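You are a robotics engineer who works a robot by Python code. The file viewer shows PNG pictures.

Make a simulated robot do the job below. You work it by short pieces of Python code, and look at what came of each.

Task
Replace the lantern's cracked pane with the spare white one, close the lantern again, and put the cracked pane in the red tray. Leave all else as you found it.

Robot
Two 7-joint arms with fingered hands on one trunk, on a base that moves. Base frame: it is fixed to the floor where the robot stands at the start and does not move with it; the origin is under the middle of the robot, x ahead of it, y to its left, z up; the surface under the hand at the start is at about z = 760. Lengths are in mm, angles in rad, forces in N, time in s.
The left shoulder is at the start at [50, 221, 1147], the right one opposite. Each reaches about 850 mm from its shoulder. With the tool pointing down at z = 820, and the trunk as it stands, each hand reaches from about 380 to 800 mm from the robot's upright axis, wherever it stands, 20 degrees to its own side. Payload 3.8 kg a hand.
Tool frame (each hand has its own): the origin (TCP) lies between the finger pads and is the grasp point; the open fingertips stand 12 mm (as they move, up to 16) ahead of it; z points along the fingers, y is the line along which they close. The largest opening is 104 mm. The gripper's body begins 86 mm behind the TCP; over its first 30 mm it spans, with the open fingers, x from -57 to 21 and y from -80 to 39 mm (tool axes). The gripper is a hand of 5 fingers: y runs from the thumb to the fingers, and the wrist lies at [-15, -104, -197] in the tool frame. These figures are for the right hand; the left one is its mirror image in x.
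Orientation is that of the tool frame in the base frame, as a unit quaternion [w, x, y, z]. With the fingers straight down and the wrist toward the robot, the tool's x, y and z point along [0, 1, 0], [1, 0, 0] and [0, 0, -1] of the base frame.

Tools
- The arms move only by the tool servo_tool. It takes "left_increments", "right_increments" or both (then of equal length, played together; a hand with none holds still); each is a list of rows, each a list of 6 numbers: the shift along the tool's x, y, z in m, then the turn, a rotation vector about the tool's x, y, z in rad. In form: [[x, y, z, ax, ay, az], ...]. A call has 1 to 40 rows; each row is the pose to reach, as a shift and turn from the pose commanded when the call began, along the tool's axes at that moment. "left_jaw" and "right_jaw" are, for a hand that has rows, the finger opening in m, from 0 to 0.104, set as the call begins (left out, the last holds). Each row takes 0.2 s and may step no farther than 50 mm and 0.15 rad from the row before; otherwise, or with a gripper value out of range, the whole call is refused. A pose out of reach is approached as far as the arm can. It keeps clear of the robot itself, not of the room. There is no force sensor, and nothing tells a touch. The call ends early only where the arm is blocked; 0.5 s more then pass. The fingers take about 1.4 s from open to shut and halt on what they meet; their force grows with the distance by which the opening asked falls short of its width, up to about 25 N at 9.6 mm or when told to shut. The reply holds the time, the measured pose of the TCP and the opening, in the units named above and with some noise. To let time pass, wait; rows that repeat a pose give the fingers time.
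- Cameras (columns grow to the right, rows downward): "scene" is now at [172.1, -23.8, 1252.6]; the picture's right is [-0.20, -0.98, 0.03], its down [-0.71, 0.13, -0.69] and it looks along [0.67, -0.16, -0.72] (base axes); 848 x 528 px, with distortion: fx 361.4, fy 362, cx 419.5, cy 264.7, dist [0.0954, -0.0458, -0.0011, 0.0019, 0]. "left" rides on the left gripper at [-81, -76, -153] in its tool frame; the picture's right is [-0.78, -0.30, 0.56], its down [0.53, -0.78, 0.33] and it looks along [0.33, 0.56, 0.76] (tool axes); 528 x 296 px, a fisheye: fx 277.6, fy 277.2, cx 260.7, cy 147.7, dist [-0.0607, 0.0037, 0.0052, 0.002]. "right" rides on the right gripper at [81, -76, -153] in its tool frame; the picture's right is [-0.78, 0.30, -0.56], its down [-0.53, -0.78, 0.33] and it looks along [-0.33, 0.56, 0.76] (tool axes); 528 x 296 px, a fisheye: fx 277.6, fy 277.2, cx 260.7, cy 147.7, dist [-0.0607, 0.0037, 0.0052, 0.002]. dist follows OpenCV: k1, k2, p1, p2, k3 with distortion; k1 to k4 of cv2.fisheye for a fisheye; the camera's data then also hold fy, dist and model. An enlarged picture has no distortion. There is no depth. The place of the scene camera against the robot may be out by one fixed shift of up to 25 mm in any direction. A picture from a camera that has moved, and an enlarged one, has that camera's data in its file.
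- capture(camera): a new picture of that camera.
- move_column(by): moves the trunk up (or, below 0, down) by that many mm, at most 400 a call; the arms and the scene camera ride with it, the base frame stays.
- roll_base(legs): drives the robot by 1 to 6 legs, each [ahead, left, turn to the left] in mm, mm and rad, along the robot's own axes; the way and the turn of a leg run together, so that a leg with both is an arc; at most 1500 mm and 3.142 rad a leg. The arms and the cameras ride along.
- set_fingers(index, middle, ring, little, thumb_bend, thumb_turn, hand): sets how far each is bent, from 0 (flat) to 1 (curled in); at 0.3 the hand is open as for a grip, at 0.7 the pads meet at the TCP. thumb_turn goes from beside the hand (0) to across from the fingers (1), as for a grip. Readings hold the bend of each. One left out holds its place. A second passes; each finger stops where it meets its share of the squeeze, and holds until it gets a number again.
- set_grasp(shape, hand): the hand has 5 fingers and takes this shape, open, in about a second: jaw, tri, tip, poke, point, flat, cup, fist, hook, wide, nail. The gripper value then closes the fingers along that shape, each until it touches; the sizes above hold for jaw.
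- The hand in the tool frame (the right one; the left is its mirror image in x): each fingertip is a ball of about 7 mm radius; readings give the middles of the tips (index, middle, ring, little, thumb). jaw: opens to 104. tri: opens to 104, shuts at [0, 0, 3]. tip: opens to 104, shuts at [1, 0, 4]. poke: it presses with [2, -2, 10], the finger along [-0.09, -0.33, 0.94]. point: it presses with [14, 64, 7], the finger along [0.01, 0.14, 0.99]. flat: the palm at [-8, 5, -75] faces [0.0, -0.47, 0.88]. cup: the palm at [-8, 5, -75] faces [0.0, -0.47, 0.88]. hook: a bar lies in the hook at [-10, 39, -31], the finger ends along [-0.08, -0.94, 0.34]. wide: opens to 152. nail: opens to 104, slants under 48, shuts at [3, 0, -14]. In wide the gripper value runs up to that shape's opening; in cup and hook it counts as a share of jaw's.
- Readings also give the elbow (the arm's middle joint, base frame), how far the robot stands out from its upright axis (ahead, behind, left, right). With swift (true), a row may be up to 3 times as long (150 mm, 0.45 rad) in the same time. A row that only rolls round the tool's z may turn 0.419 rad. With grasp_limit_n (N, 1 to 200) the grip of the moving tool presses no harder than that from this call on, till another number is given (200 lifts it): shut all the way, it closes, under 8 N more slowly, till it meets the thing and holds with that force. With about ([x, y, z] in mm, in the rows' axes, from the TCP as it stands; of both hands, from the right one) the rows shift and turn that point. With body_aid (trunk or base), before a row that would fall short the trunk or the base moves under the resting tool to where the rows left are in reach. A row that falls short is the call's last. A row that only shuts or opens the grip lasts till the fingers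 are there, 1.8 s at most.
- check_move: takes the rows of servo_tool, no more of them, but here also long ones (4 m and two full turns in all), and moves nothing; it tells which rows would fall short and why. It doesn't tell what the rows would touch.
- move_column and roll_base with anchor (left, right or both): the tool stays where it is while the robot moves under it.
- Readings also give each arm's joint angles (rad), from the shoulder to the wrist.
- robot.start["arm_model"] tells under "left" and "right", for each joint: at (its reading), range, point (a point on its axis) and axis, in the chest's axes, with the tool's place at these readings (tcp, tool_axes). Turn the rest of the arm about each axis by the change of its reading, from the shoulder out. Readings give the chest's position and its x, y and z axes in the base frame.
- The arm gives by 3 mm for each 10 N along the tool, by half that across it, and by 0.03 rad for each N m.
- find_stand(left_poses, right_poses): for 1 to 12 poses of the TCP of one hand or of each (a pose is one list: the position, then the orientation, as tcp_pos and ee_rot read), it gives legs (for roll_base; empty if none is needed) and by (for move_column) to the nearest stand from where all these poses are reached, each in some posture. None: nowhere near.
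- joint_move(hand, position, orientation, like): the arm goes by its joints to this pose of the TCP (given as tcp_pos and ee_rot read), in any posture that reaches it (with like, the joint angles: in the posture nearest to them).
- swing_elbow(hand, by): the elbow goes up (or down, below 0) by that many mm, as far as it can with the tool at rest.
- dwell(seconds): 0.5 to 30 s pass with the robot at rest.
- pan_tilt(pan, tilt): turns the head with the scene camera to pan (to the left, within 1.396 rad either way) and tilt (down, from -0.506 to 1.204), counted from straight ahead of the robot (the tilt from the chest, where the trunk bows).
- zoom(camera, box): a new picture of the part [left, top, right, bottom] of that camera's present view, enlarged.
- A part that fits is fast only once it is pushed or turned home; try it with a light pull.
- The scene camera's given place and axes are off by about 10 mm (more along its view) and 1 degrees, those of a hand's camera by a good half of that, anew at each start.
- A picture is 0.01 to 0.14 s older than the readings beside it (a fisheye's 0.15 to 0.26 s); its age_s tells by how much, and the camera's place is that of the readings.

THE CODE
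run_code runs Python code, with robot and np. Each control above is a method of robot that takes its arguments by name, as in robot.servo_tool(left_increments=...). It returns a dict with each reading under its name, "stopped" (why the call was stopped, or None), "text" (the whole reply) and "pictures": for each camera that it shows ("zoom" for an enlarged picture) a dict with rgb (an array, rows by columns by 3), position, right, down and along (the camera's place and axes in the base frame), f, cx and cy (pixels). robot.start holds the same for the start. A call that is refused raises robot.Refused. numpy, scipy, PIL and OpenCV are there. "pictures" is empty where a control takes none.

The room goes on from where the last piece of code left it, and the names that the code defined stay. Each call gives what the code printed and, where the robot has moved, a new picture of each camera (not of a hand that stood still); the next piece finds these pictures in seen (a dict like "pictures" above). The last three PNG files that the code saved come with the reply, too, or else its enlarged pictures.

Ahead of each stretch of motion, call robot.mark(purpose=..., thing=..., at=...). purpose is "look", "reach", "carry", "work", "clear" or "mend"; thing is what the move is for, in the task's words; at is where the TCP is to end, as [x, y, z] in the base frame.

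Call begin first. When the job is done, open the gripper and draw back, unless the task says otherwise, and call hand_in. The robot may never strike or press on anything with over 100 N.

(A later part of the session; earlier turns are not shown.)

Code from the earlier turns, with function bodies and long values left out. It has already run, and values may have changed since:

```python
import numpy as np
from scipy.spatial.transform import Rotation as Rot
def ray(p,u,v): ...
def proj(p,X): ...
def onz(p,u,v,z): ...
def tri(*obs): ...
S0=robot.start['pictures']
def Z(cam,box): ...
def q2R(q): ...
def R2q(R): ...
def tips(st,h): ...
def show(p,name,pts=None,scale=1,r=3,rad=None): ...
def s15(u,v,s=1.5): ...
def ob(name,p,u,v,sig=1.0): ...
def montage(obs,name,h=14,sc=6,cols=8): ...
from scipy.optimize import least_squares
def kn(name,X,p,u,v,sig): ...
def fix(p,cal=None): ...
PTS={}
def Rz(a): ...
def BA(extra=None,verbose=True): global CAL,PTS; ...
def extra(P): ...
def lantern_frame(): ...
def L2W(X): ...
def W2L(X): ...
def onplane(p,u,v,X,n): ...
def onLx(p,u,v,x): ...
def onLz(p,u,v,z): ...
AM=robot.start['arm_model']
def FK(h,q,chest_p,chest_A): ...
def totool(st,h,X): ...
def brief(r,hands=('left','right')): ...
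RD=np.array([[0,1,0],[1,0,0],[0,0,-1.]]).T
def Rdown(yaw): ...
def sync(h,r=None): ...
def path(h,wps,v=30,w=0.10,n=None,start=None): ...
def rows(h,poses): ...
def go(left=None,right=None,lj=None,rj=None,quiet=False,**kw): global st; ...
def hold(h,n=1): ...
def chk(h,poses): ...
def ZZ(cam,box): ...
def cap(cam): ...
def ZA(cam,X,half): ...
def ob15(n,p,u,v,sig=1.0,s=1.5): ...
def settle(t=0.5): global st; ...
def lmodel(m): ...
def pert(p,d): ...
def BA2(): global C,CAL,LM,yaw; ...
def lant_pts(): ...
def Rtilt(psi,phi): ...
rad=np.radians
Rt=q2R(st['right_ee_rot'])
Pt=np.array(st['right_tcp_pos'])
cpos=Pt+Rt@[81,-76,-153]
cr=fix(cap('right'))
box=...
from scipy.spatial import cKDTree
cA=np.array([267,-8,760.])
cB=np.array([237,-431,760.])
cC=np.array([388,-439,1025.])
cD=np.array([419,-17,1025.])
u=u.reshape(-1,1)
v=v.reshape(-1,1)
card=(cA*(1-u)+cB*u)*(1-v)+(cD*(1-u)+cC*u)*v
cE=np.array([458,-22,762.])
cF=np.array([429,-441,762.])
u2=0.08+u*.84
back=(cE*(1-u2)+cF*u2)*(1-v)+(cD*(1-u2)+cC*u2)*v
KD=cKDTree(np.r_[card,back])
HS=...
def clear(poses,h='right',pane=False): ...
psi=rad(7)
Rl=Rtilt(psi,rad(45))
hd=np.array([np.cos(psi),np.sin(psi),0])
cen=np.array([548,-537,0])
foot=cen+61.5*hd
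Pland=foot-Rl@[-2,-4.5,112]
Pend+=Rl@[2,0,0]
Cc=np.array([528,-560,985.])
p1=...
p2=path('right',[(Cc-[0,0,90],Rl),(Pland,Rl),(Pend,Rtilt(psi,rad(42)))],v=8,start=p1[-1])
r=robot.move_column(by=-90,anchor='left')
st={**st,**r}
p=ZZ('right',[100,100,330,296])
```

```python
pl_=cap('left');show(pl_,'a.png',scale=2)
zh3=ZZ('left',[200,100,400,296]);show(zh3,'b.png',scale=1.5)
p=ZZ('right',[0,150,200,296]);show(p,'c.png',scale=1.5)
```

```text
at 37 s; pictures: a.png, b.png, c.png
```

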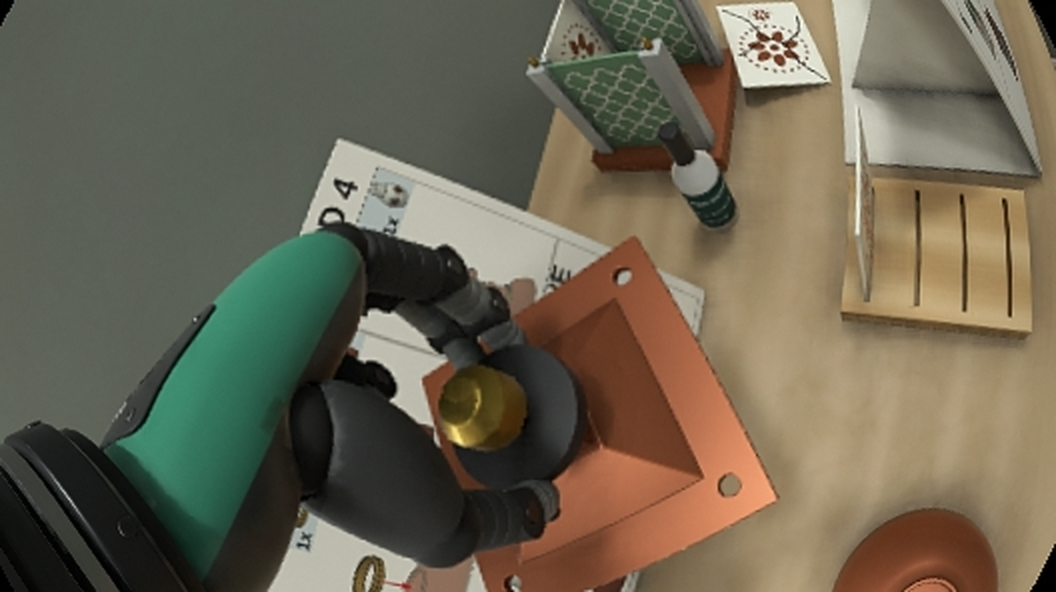

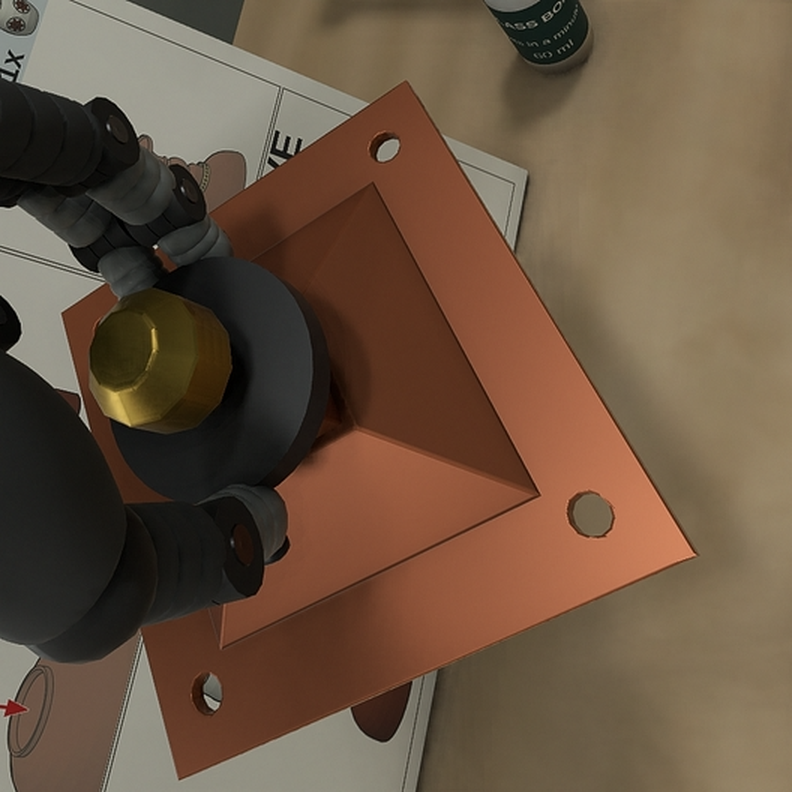

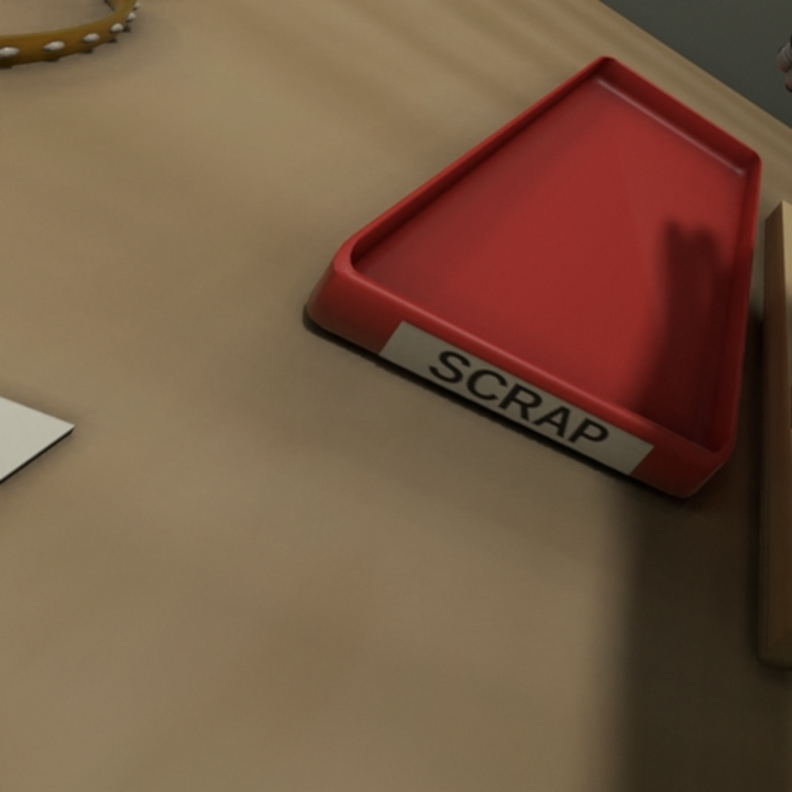

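```python
zf=ZZ('left',[335,0,435,60]);show(fix(zf),'a.png',lant_pts(),scale=1.5)
zz=ZA('scene',L2W([0,0,890]),48);show(fix(zz),'b.png',lant_pts())
p=ZZ('left',[260,0,380,100]);show(fix(p),'c.png',lant_pts(),scale=1.5)
RM=np.array([[64,64,0],[64,-64,0],[-64,-64,0],[-64,64,0],[42.4,-42.6,0],[-42.4,-42.6,0],[-42.4,42.4,0],[-16.7,-16.7,16.5],[50,-50,0],[-50,-50,0],[-50,50,0],[0,0,72.8]],float)
def fitpose(model,obs,x0,prior=None):
    def res(x):
        R=Rot.from_rotvec(x[3:]).as_matrix();r=[]
        for i,p,u,v,sg in obs: r+=list((proj(p,x[:3]+R@model[i])[0]-[u,v])/sg)
        if prior is not None: r+=list((x-x0)/prior)
        return np.array(r)
    s=least_squares(res,x0,x_scale=[1,1,1,.01,.01,.01]);return s.x,np.sqrt(np.mean(s.fun**2))
def toolcam(p,stt,h):
    f=fix(p);R=q2R(stt[h+'_ee_rot']);q=dict(f)
    q['position']=(f['position']-stt[h+'_tcp_pos'])@R
    for k in ('right','down','along'): q[k]=f[k]@R
    return q
tc=toolcam(zh3,st,'left')
x0=np.r_[0,0,43,Rot.from_matrix(RD.T).as_rotvec()]
def rooffit(picks):
    M=RM@RD   # roof points in a tool-like frame
    x,e=fitpose(M,[(i,tc,*s15(*uv),1) for i,uv in picks.items()],np.array([0,0,43,0,0,0.]))
    R=Rot.from_rotvec(x[3:]).as_matrix()
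    print(x[:3],np.degrees(x[3:]),'cap at',x[:3]+R@[0,0,-40.5],e);return x
rooffit({0:(70,317),1:(405,72),2:(711,542),3:(196,779),4:(375,176),5:(548,486),6:(235,647),7:(360,421),11:(121,355)})
rooffit({0:(61,314),1:(407,80),2:(696,555),3:(178,779),4:(373,183),5:(539,495),6:(222,648),7:(353,428),11:(124,356)})
```

```text
[-0.79  0.13 41.32] [-0.58 -0.34 -2.19] cap at [-0.55 -0.28  0.82] 0.7973758462349785
[ 1.77  0.36 41.81] [-0.92  1.76 -1.13] cap at [ 0.52 -0.28  1.33] 0.8197301298192636
at 37 s; pictures: a.png, b.png, c.png
```

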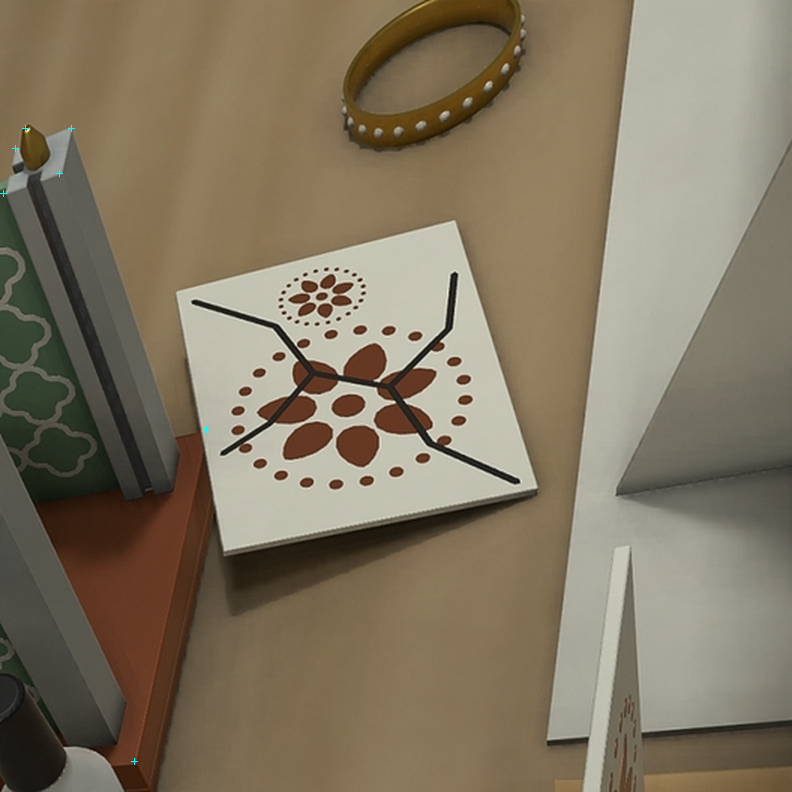

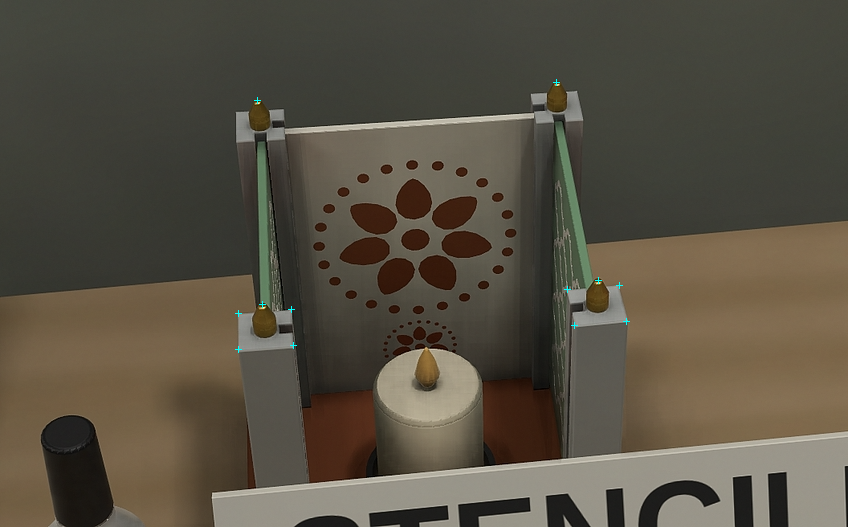

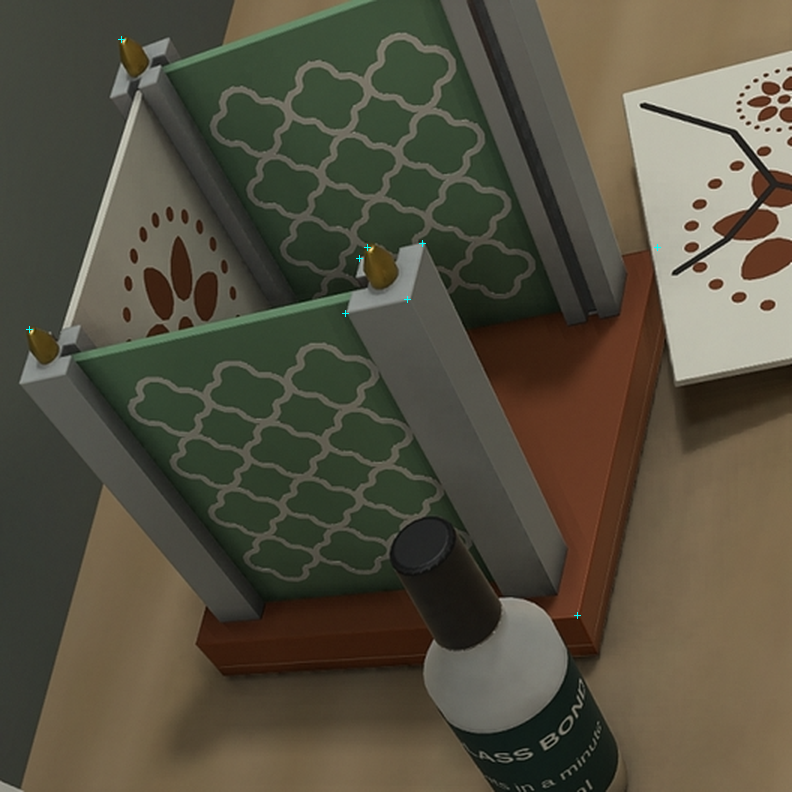

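```python
PM=np.array([[45,-61.5,0],[-45,-61.5,0],[-45,61.5,0],[45,61.5,0]],float)
obsP=[(i,fix(zf),*s15(u,v),1) for i,(u,v) in enumerate(((176,291),(455,220),(538,489),(224,551)))]
x,e=fitpose(PM,obsP,np.array([510,-180,775,0,-.25,.3]))
Rp=Rot.from_rotvec(x[3:]).as_matrix();print(x[:3],np.degrees(x[3:]),e);print(x[:3]+PM@Rp.T);print(Rp)
print(PTS['bFR'],PTS['pFR_fr'])
print('ring',onz(fix(zf),*s15(434,75),768), 'was',onz(fix(S0['right']),173,241,768))
print('card foot',onz(fix(zf),*s15(547,741),763),onz(fix(zf),*s15(632,5),763),'strut',onz(fix(zf),*s15(617,494),763))
p=ZZ('right',[0,20,60,120]);show(fix(p),'a.png',x[:3]+PM@Rp.T,scale=1.5)
p2_=ZZ('right',[0,90,100,200]);show(fix(p2_),'b.png',x[:3]+PM@Rp.T,scale=1.5)
```

```text
[ 516.   -163.12  775.9 ] [  1.02 -16.36  12.18] 0.172961755427896
[[ 571.13 -213.98  789.35]
 [ 486.77 -232.49  764.02]
 [ 460.87 -112.25  762.46]
 [ 545.22  -93.75  787.79]]
[[ 0.94 -0.21 -0.28]
 [ 0.21  0.98 -0.05]
 [ 0.28 -0.01  0.96]]
[ 556.32 -150.75  783.95] [ 564.63 -143.75  911.41]
ring [ 495.44 -300.46  768.  ] was [ 497.69 -307.13  768.  ]
card foot [456.7  -20.96 763.  ] [ 438.63 -303.72  763.  ] strut [ 441.05 -103.39  763.  ]
at 37 s; pictures: a.png, b.png
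```

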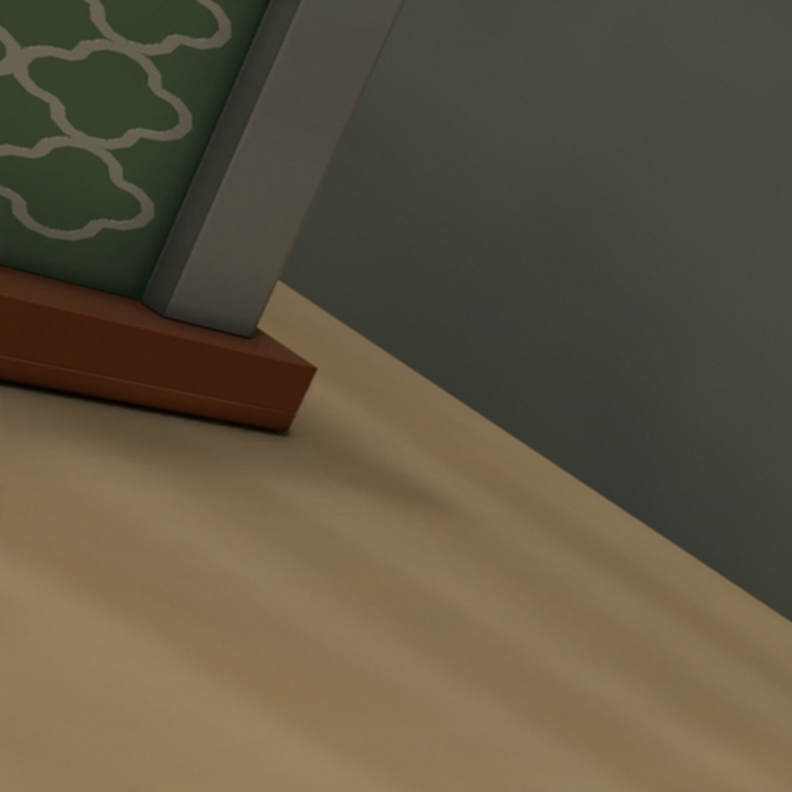

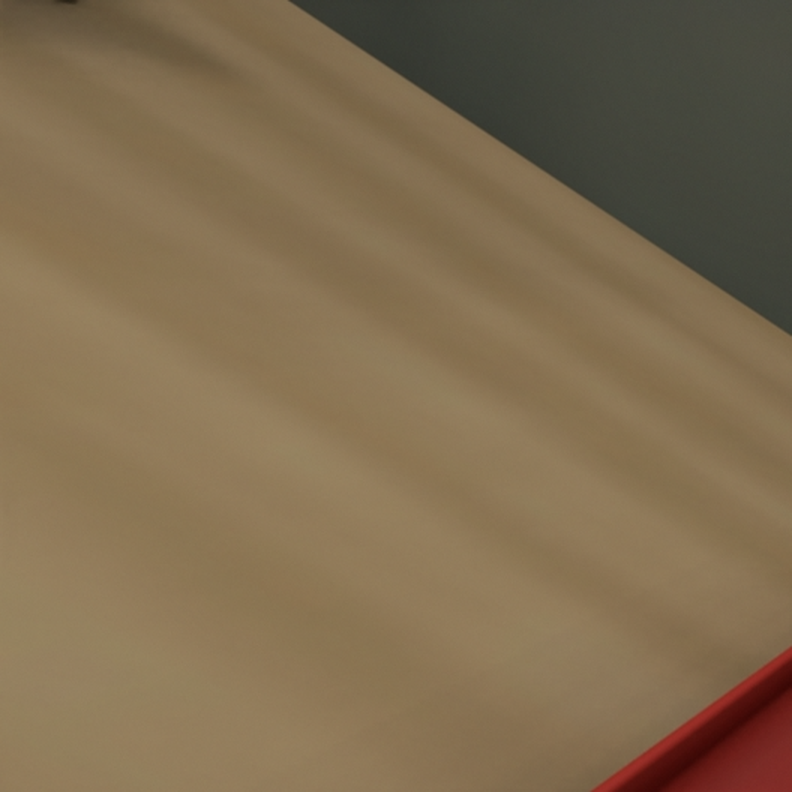

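```python
sync('right');print(st['chest axes'],st['chest position'])
PANE=x[:3]+PM@Rp.T
def IKs(h,P,R,cp,cA_,q0,swiv=None,wq=0.02):
    lo,hi=np.array(AM[h]['range']).T
    def res(q):
        t,T,J=FK(h,q,cp,cA_)
        r=list(t-P)+list(200*Rot.from_matrix(T@R.T).as_rotvec())+list(wq*(q-q0))
        if swiv is not None: r.append((J[3][2]-swiv)*.02)
        return np.array(r)
    s=least_squares(res,np.clip(q0,lo+1e-3,hi-1e-3),bounds=(lo,hi))
    t,T,J=FK(h,s.x,cp,cA_)
    return s.x,np.linalg.norm(t-P),J
def armclear(J):
    e,w=J[3],J[5];out=1e9
    for t in np.linspace(0,1,40):
        rr=62 if t<.15 else (36 if t<.5 else 24)
        out=min(out,KD.query(e+(w-e)*t)[0]-rr)
    return out
def chest(z):
    xx=np.interp(z,[1151,1215,1305],[11.5,-7.2,-23.7]);a=np.interp(z,[1151,1215,1305],[.141,np.arcsin(st['chest axes'][2][0]),.019])
    return np.array([xx,0,z]),Rot.from_rotvec([0,a,0]).as_matrix().T
q0=np.array([0.9,0.4,-1.0,1.0,0.6,-1.0,0.7])
for dx in (0,60):
 for cz in (1215,1260):
  cp,cA_=chest(cz);cp=cp+[dx,0,0]
  for phi in (-30,-38,-45):
    Rg=Rtilt(rad(5),rad(phi));P=np.array([555,-190,785.])
    out=[]
    for ez in (1000,1060,1120,1180):
        q,e,J=IKs('right',P,Rg,cp,cA_,q0,ez);out.append((round(e),round(J[3][2]),round(armclear(J)),round(q[3],2)))
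    print(dx,cz,phi,out,clear([(P,Rg)])[:2])
```

```text
[[0.997, 0.0, -0.0769], [0.0, 1.0, -0.0001], [0.0769, 0.0001, 0.997]] [-7.2, 1.3, 1215.1]
0 1215 -30 [(0, 1000, -33, np.float64(1.02)), (0, 1060, -25, np.float64(1.02)), (0, 1120, 10, np.float64(1.02)), (0, 1180, 42, np.float64(1.02))] [('tip', (99, 0)), ('th', (105, 0))]
0 1215 -38 [(0, 1037, -34, np.float64(0.73)), (0, 1060, -22, np.float64(0.73)), (0, 1120, 16, np.float64(0.73)), (0, 1179, 50, np.float64(0.73))] [('tip', (99, 0)), ('th', (114, 0))]
0 1215 -45 [(2, 1109, 11, np.float64(0.21)), (2, 1112, 12, np.float64(0.2)), (2, 1112, 13, np.float64(0.19)), (2, 1113, 13, np.float64(0.18))] [('tip', (99, 0)), ('th', (121, 0))]
0 1260 -30 [(0, 1059, -25, np.float64(0.79)), (0, 1060, -25, np.float64(0.78)), (0, 1120, 6, np.float64(0.78)), (0, 1180, 40, np.float64(0.78))] [('tip', (99, 0)), ('th', (105, 0))]
0 1260 -38 [(1, 1133, 19, np.float64(0.23)), (1, 1136, 20, np.float64(0.22)), (1, 1139, 22, np.float64(0.19)), (1, 1141, 23, np.float64(0.18))] [('tip', (99, 0)), ('th', (114, 0))]
0 1260 -45 [(13, 1140, 24, np.float64(0.19)), (13, 1140, 24, np.float64(0.19)), (13, 1140, 24, np.float64(0.19)), (13, 1140, 24, np.float64(0.19))] [('tip', (99, 0)), ('th', (121, 0))]
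60 1215 -30 [(0, 1000, -34, np.float64(1.39)), (0, 1060, -22, np.float64(1.39)), (0, 1120, 17, np.float64(1.39)), (0, 1180, 51, np.float64(1.39))] [('tip', (99, 0)), ('th', (105, 0))]
60 1215 -38 [(0, 1000, -34, np.float64(1.21)), (0, 1060, -19, np.float64(1.21)), (0, 1120, 23, np.float64(1.21)), (0, 1180, 63, np.float64(1.21))] [('tip', (99, 0)), ('th', (114, 0))]
60 1215 -45 [(0, 1000, -34, np.float64(1.01)), (0, 1060, -17, np.float64(1.01)), (0, 1120, 19, np.float64(1.01)), (0, 1180, 70, np.float64(1.01))] [('tip', (99, 0)), ('th', (121, 0))]
60 1260 -30 [(0, 1007, -34, np.float64(1.22)), (0, 1060, -24, np.float64(1.22)), (0, 1120, 13, np.float64(1.22)), (0, 1180, 48, np.float64(1.22))] [('tip', (99, 0)), ('th', (105, 0))]
60 1260 -38 [(0, 1029, -35, np.float64(1.02)), (0, 1060, -22, np.float64(1.01)), (0, 1120, 20, np.float64(1.01)), (0, 1180, 60, np.float64(1.01))] [('tip', (99, 0)), ('th', (114, 0))]
60 1260 -45 [(0, 1057, -23, np.float64(0.77)), (0, 1060, -21, np.float64(0.76)), (0, 1120, 23, np.float64(0.76)), (0, 1180, 67, np.float64(0.76))] [('tip', (99, 0)), ('th', (121, 0))]
at 37 s; pictures: none, as the robot has not moved
```

```python
A_,B_,C_,D_=PANE
ed=(D_-A_)/np.linalg.norm(D_-A_);E=A_+27*ed;print(E,ed)
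psg=rad(8);Rg=Rtilt(psg,rad(-38));hg=np.array([np.cos(psg),np.sin(psg),0])
Pg=E-15*hg;Pg[2]=786.5;print(Pg)
W4=Pg+20*hg+[0,-6,0];W4[2]=905
p1=path('right',[([535,-568,960],Rtilt(rad(7),rad(27))),([548,-490,1002],Rtilt(rad(7),rad(-3))),([564,-310,965],Rtilt(psg,rad(-30))),(W4,Rg)],v=36,w=.12)
print(len(p1),clear(p1),chk('right',p1))
cp,cA_=chest(1215);q=np.array(st['right_joint angles']);o=[]
for P,R in p1[2::2]:
    q,e,J=IKs('right',P,R,cp,cA_,q,980);o.append((round(e),round(J[3][2]),round(armclear(J))))
print(o)
```

```text
[ 565.44 -187.59  789.  ] [-0.21  0.98 -0.01]
[ 550.59 -189.68  786.5 ]
18 [('cam', (42, 0)), ('br', (86, 0)), ('w2', (120, 0)), ('base', (121, 1)), ('wrist', (125, 0))] every row is in reach
right fingertips at the last pose, as now bent (base frame): [[568.0, -184.0, 900.0], [571.0, -201.0, 902.0], [610.0, -212.0, 958.0], [614.0, -223.0, 964.0], [566.0, -192.0, 905.0]]
[(0, 981, 96), (0, 1006, 88), (0, 1026, 72), (0, 1041, 65), (0, 1049, 49), (0, 1056, 37), (0, 1061, 31), (0, 1066, 28)]
at 37 s; pictures: scene
```

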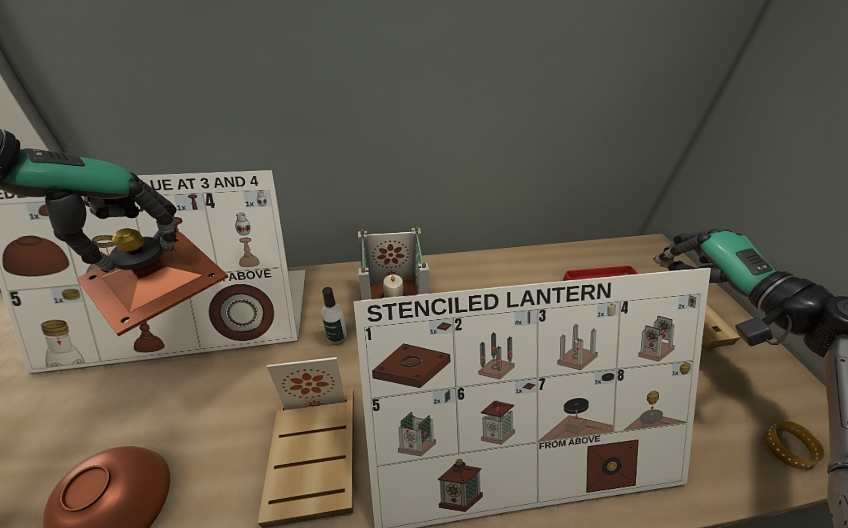

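```python
def armnow(h='right'):
    J=FK(h,st[h+'_joint angles'],st['chest position'],st['chest axes'])[2];print('elbow',J[3],'wrist',J[5],'clear',round(armclear(J)))
robot.mark(purpose='mend',thing="fallen cracked pane",at=list(Pg))
r=go(right=p1,rj=32);armnow()
r=robot.swing_elbow(hand='right',by=150);st={**st,**r};brief(r,['right']);print(r['text'][:200]);armnow()
zf2=ZZ('right',[110,110,330,296]);show(fix(zf2),'a.png',np.r_[PANE,[PTS['bFR']],tips(st,'right')],scale=1.6)
```

```text
right err [-1.29  0.3  -2.2 ] rot err deg [-0.1   0.4   0.26]
t 41.3 stopped None
right [569.1, -192.6, 902.8] [-0.215, 0.618, 0.714, -0.249] w 31.0 elbow [292.2, -275.4, 1087.8] q [1.115, 0.246, -0.609, 0.885, 0.653, -1.775, 0.143]
   tips [[8.7, 23.1, 3.9], [-9.1, 23.1, 4.4], [-25.3, -7.0, -55.5], [-37.2, -7.9, -61.9], [0.2, -23.8, 3.1]] bend [0.57, 0.58, 0.95, 0.96, 0.59, 1.0]
elbow [ 292.42 -274.4  1087.15] wrist [ 611.29 -200.19 1122.95] clear 33
t 43.8 stopped None
right [569.2, -192.9, 903.2] [-0.215, 0.619, 0.714, -0.247] w 31.0 elbow [314.2, -296.9, 1233.2] q [1.798, 0.346, -2.258, 0.899, 2.115, -1.206, 0.253]
   tips [[8.7, 23.1, 3.9], [-9.1, 23.1, 4.4], [-25.3, -7.0, -55.5], [-37.2, -7.9, -61.9], [0.2, -23.8, 3.1]] bend [0.57, 0.58, 0.95, 0.96, 0.59, 1.0]
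clock: 43.8
left_tcp_pos: [557.9, 232.1, 1016.3]
left_ee_rot: [0.001, 0.953, 0.302, 0.0]
left_width: 40.8
left_shape: tri
left_bend: [0.54, 0.56, 1.0, 1.0, 0.55, 1.0]
left_fingertips: [[-7.3, 27.6, 3.
elbow [ 314.27 -298.36 1233.42] wrist [ 609.89 -202.23 1124.67] clear 129
at 44 s; pictures: scene, right, a.png
```

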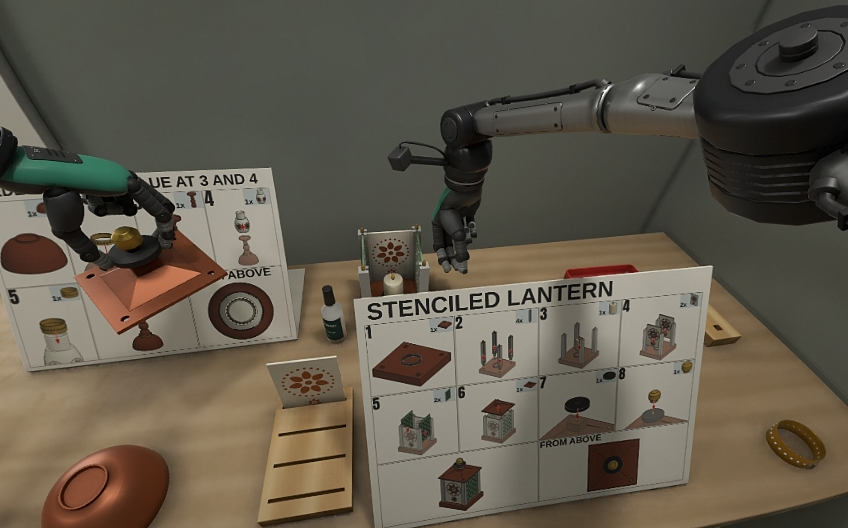

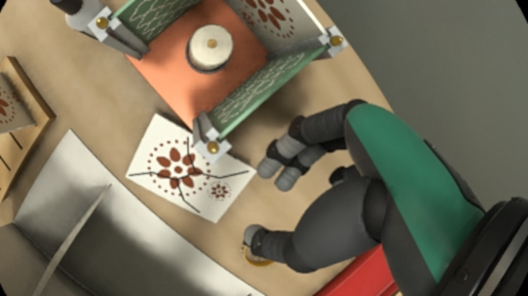

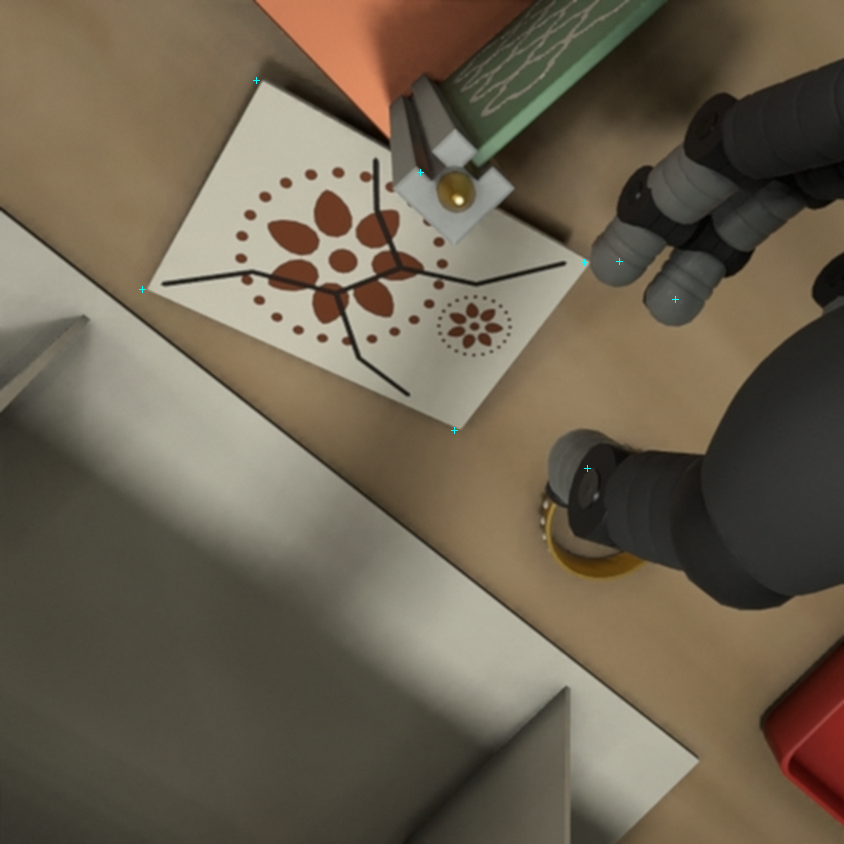

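```python
obsP2=obsP+[(i,fix(zf2),*s15(u,v,1.6),1) for i,(u,v) in enumerate(((591,261),(459,429),(147,289),(261,79)))]
x,e=fitpose(PM,obsP2,x);Rp=Rot.from_rotvec(x[3:]).as_matrix();PANE=x[:3]+PM@Rp.T;print(PANE,e)
A_,B_,C_,D_=PANE
ed=(D_-A_)/np.linalg.norm(D_-A_);E=A_+27*ed
psg=rad(10);Rg=Rtilt(psg,rad(-38));hg=np.array([np.cos(psg),np.sin(psg),0])
Pg=E-15*hg;Pg[2]=787.5;print(E,Pg)
W5=Pg+15*hg;W5[2]=835
r=go(right=path('right',[(W5,Rg)],v=25));armnow()
W6=Pg+13*hg;W6[2]=795
print(chk('right',[(W6,Rg),(Pg,Rg)]))
```

```text
[[ 571.71 -215.04  788.32]
 [ 487.32 -233.68  763.23]
 [ 461.33 -113.47  761.35]
 [ 545.73  -94.83  786.45]] 0.9043790044164955
[ 566.01 -188.65  787.91] [ 551.24 -191.26  787.5 ]
right err [-0.31  1.25 -1.1 ] rot err deg [-0.14  0.35 -0.1 ]
t 45.2 stopped None
right [565.7, -187.4, 833.9] [-0.211, 0.608, 0.723, -0.252] w 31.0 elbow [318.6, -286.0, 1184.8] q [1.6, 0.305, -2.15, 0.775, 1.995, -1.155, 0.213]
   tips [[8.7, 23.1, 3.9], [-9.1, 23.1, 4.4], [-25.3, -7.0, -55.5], [-37.2, -7.9, -61.9], [0.2, -23.8, 3.1]] bend [0.57, 0.58, 0.95, 0.96, 0.59, 1.0]
elbow [ 315.8  -285.7  1181.66] wrist [ 605.63 -196.01 1053.46] clear 72
every row is in reach
right fingertips at the last pose, as now bent (base frame): [[564.0, -179.0, 770.0], [567.0, -197.0, 770.0], [583.0, -211.0, 835.0], [588.0, -222.0, 841.0], [530.0, -195.0, 800.0]]
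at 45 s; pictures: scene, right
```

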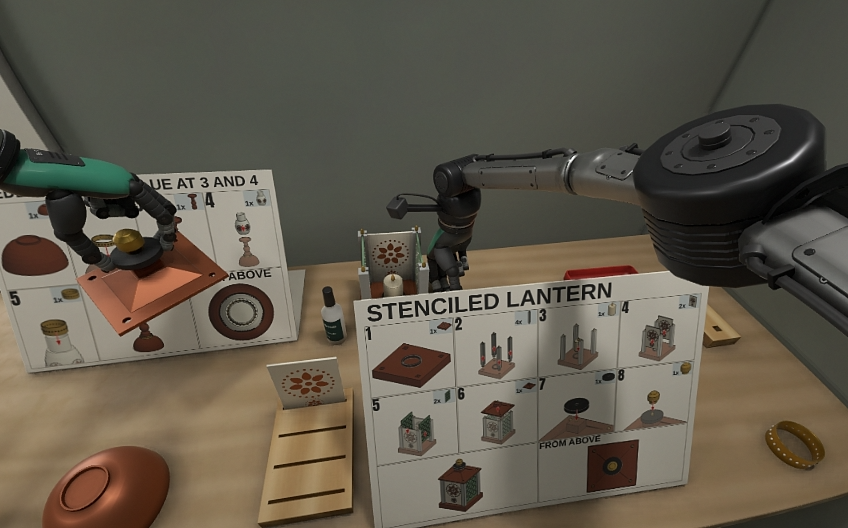

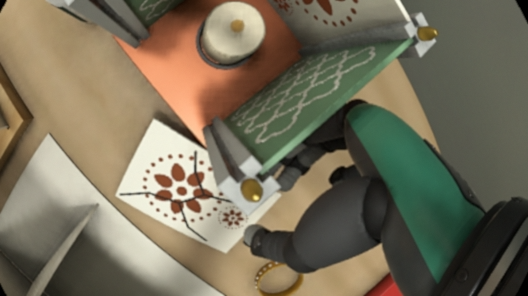

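```python
Pg[2]=787.2;W6=Pg+13*hg;W6[2]=793
pp=path('right',[(W6,Rg)],v=13);pp+=path('right',[(Pg+7*hg+[0,0,.8],Rg),(Pg,Rg)],n=3,start=pp[-1])
r=go(right=pp);armnow();print(tips(st,'right'))
p=ZZ('left',[345,0,405,40]);show(fix(p),'a.png',np.r_[PANE,tips(st,'right')],scale=1.5)
p=ZZ('right',[190,130,330,280]);show(fix(p),'b.png',np.r_[PANE,tips(st,'right')],scale=1.5)
```

```text
right err [-0.14  0.26 -1.5 ] rot err deg [-0.21  0.27 -0.07]
t 47.2 stopped None
right [551.1, -191.0, 785.7] [-0.21, 0.608, 0.723, -0.252] w 31.0 elbow [314.3, -289.9, 1155.1] q [1.511, 0.311, -2.14, 0.771, 1.948, -1.079, 0.227]
   tips [[8.7, 23.1, 3.9], [-9.1, 23.1, 4.4], [-25.3, -7.0, -55.5], [-37.2, -7.9, -61.9], [0.2, -23.8, 3.1]] bend [0.57, 0.58, 0.95, 0.96, 0.59, 1.0]
elbow [ 311.6  -287.27 1156.79] wrist [ 590.6  -199.35 1005.45] clear 37
[[ 565.08 -179.77  768.3 ]
 [ 567.85 -197.36  767.96]
 [ 583.91 -210.81  833.66]
 [ 589.17 -221.95  839.28]
 [ 530.77 -194.32  798.02]]
at 47 s; pictures: scene, right, a.png, b.png
```

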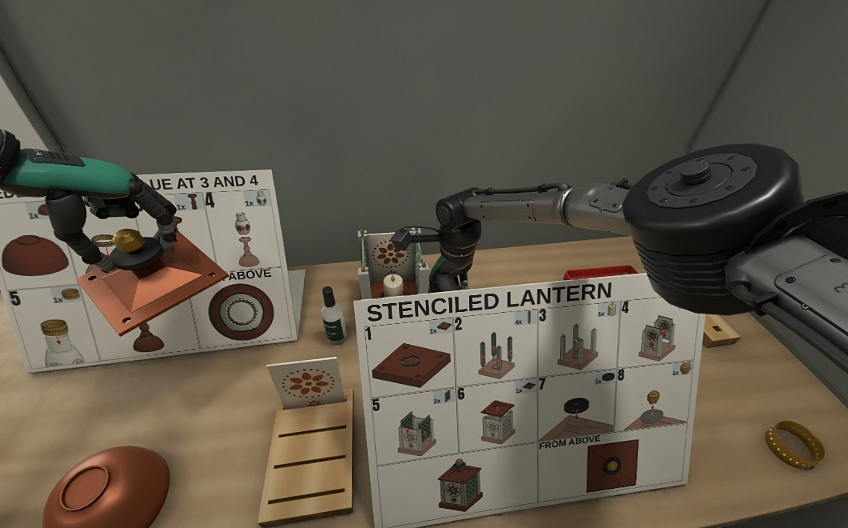

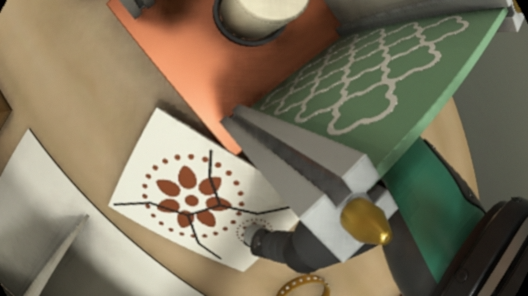

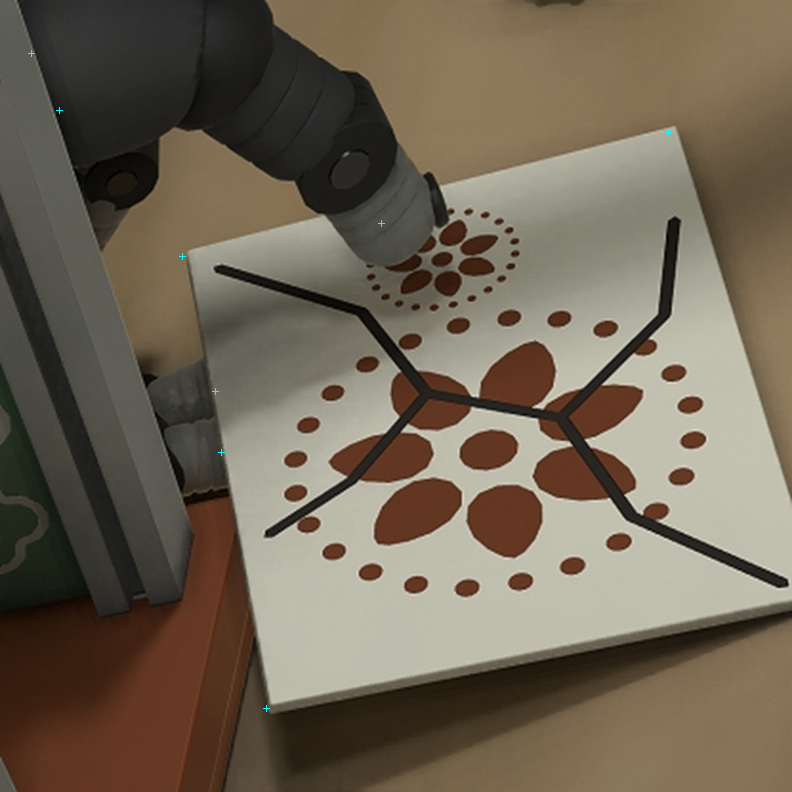

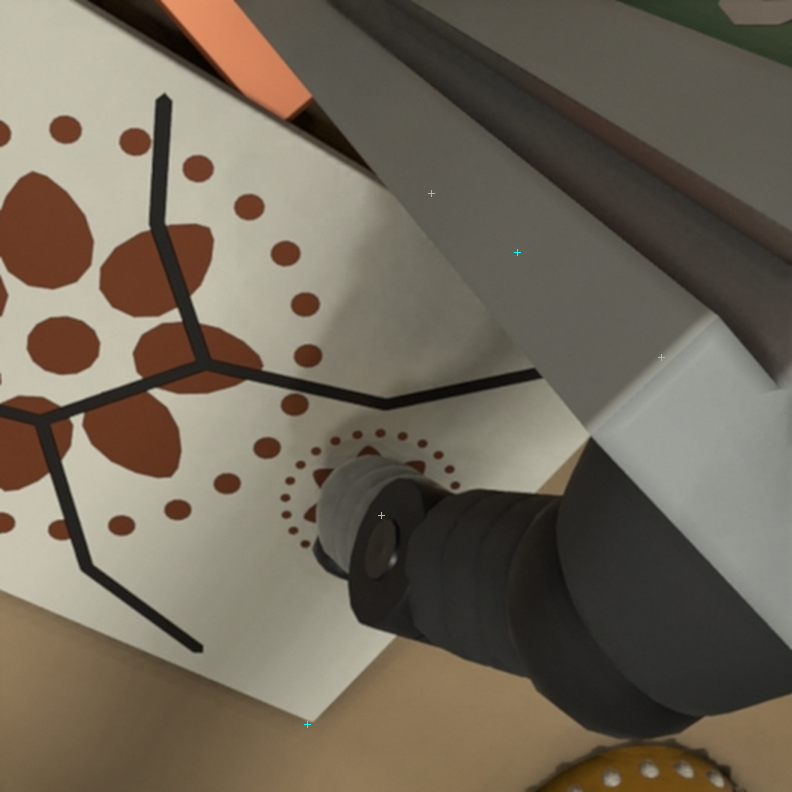

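```python
r=go(right=hold('right',2),rj=0,grasp_limit_n=8);print(tips(st,'right'))
p=ZZ('left',[345,0,405,40]);show(fix(p),'a.png',np.r_[PANE,tips(st,'right')],scale=1.5)
p=ZZ('right',[100,100,330,280]);show(fix(p),'b.png',np.r_[PANE,tips(st,'right')],scale=1.5)
```

```text
right err [-0.34  0.36 -1.3 ] rot err deg [ 0.01  0.36 -0.15]
t 49.2 stopped None
right [550.9, -190.9, 785.9] [-0.212, 0.608, 0.723, -0.251] w 1.5 elbow [312.1, -286.8, 1158.5] q [1.511, 0.309, -2.14, 0.768, 1.95, -1.082, 0.223]
   tips [[8.1, 6.9, 3.9], [-9.1, 6.3, 4.8], [-25.1, -6.8, -59.0], [-35.8, -7.5, -65.3], [-0.6, -8.9, 2.6]] bend [0.7, 0.7, 0.97, 0.98, 0.69, 1.0]
[[ 552.46 -182.4   778.57]
 [ 554.39 -199.52  778.21]
 [ 586.02 -210.35  836.35]
 [ 591.17 -220.32  841.71]
 [ 542.54 -192.97  789.38]]
at 49 s; pictures: scene, right, a.png, b.png
```

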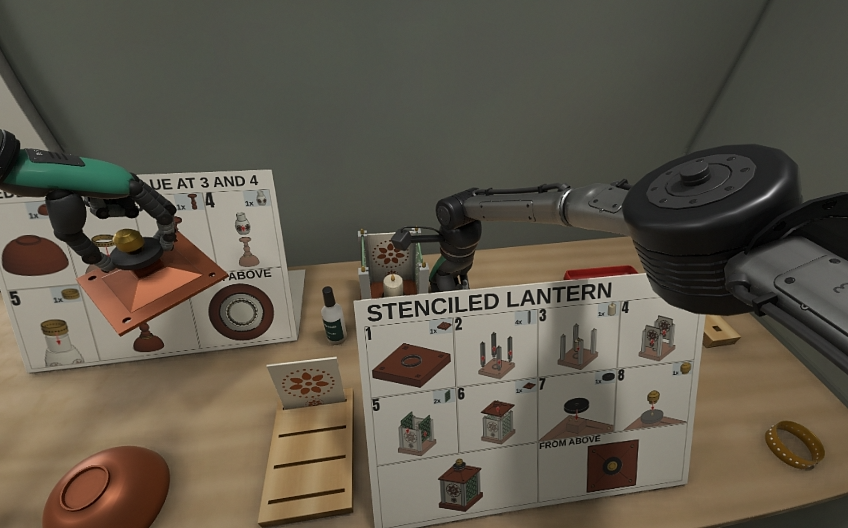

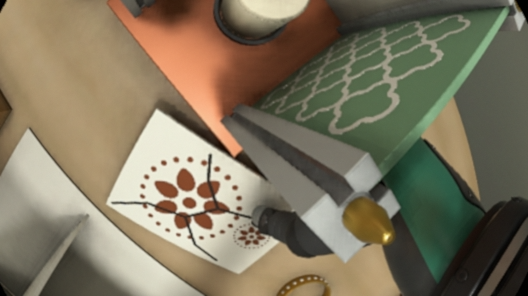

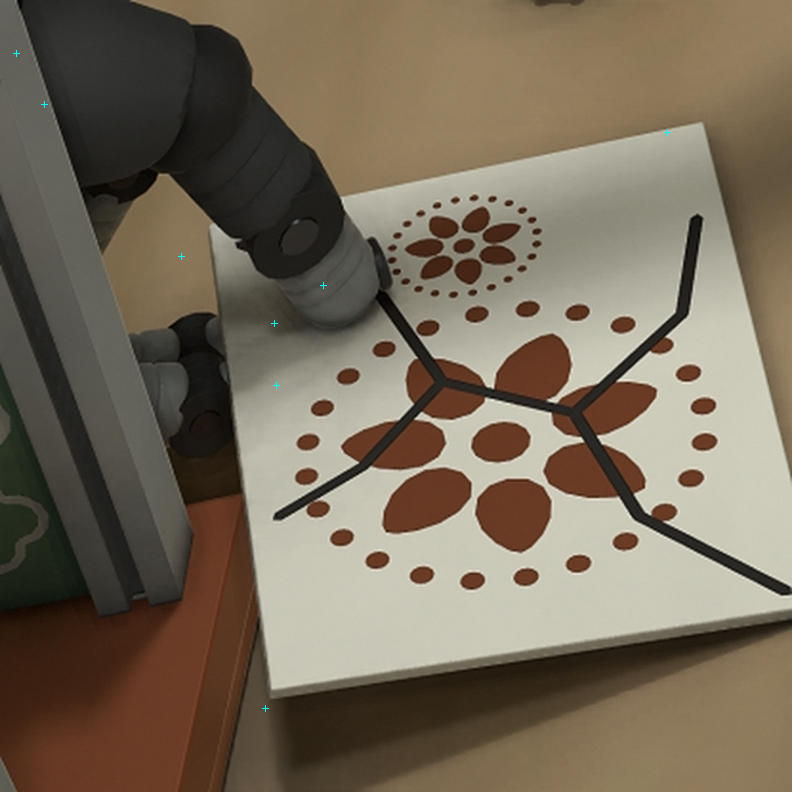

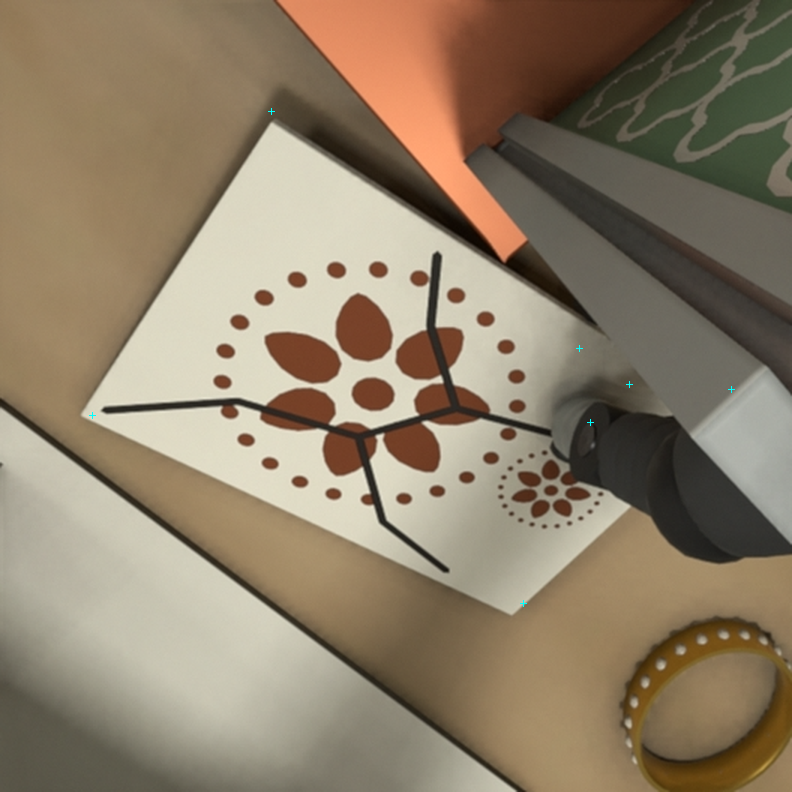

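```python
robot.mark(purpose='mend',thing="lift the fallen cracked pane",at=list(Pg+[-6,-12,60]))
r=go(right=path('right',[(Pg+[-4,-3,15],Rg),(Pg+[-6,-10,55],Rg)],v=8),rj=0,grasp_limit_n=22);armnow()
zf3=ZZ('left',[335,0,435,60]);show(fix(zf3),'a.png',np.r_[tips(st,'right')],scale=1.5)
zf4=ZZ('right',[100,100,330,296]);show(fix(zf4),'b.png',np.r_[tips(st,'right')],scale=1.5)
```

```text
right err [-1.34  1.36 -0.7 ] rot err deg [-0.01  0.1  -0.05]
t 51.3 stopped None
right [543.9, -199.9, 841.5] [-0.21, 0.608, 0.724, -0.25] w 0.0 elbow [308.0, -319.2, 1203.9] q [1.674, 0.426, -2.168, 0.995, 1.944, -1.121, 0.298]
   tips [[8.7, 4.7, 3.5], [-5.6, 3.8, 2.7], [-25.3, -4.1, -64.6], [-37.5, -6.4, -69.9], [1.1, -8.3, 2.9]] bend [0.71, 0.71, 1.0, 1.0, 0.69, 1.0]
elbow [ 309.08 -320.41 1201.46] wrist [ 586.36 -209.49 1062.58] clear 81
at 51 s; pictures: scene, right, a.png, b.png
```

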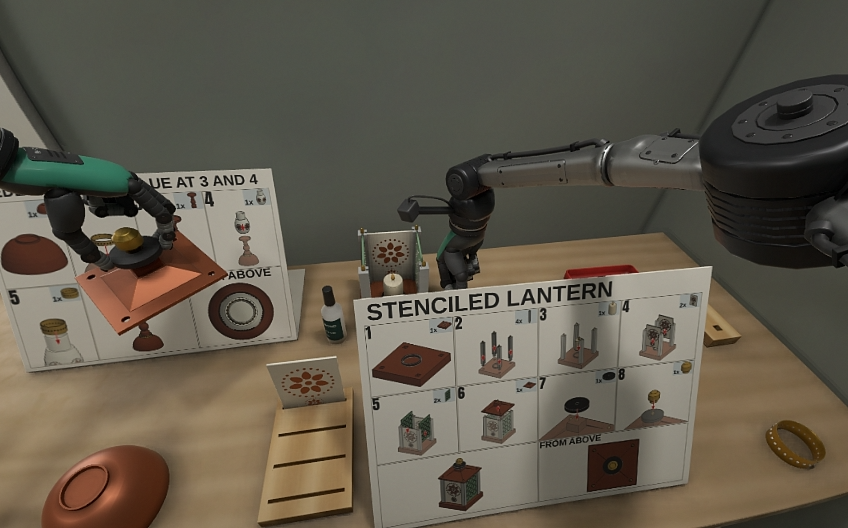

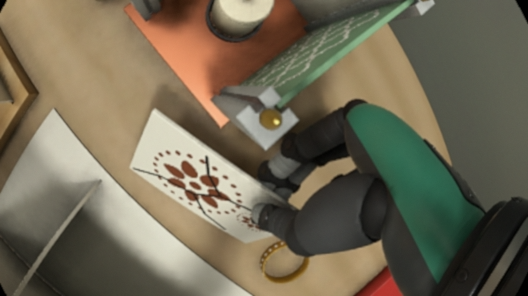

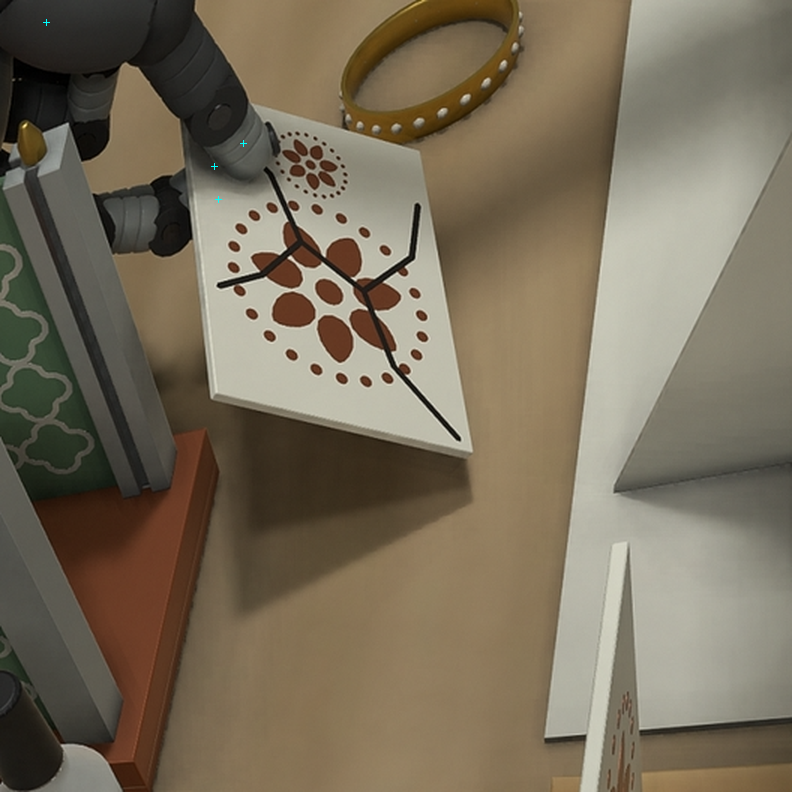

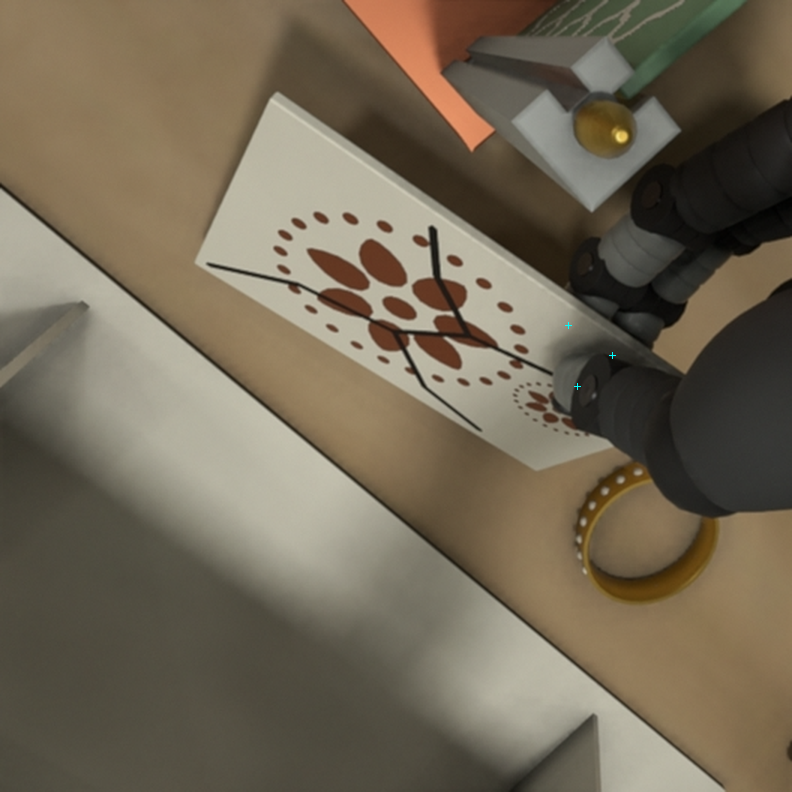

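```python
ob3=[(i,fix(zf3),*s15(u,v),1.5) for i,(u,v) in ((1,(419,151)),(2,(472,452)),(3,(215,395)))]+[(i,fix(zf4),*s15(u,v),1) for i,(u,v) in ((1,(537,470)),(2,(195,263)),(3,(275,99)))]
x3,e=fitpose(PM,ob3,x+[0,0,40,0,-.5,0]);R3=Rot.from_rotvec(x3[3:]).as_matrix();W=x3[:3]+PM@R3.T
PT=totool(st,'right',W);print(W,e);print(PT)
```

```text
[[ 556.3  -225.98  852.27]
 [ 495.32 -241.36  787.89]
 [ 476.55 -120.31  776.74]
 [ 537.53 -104.93  841.12]] 1.37740741804442
[[-27.82  -0.58 -13.23]
 [-32.44 -10.21  76.13]
 [ 90.03  -1.41  83.41]
 [ 94.64   8.22  -5.96]]
at 51 s; pictures: none, as the robot has not moved
```

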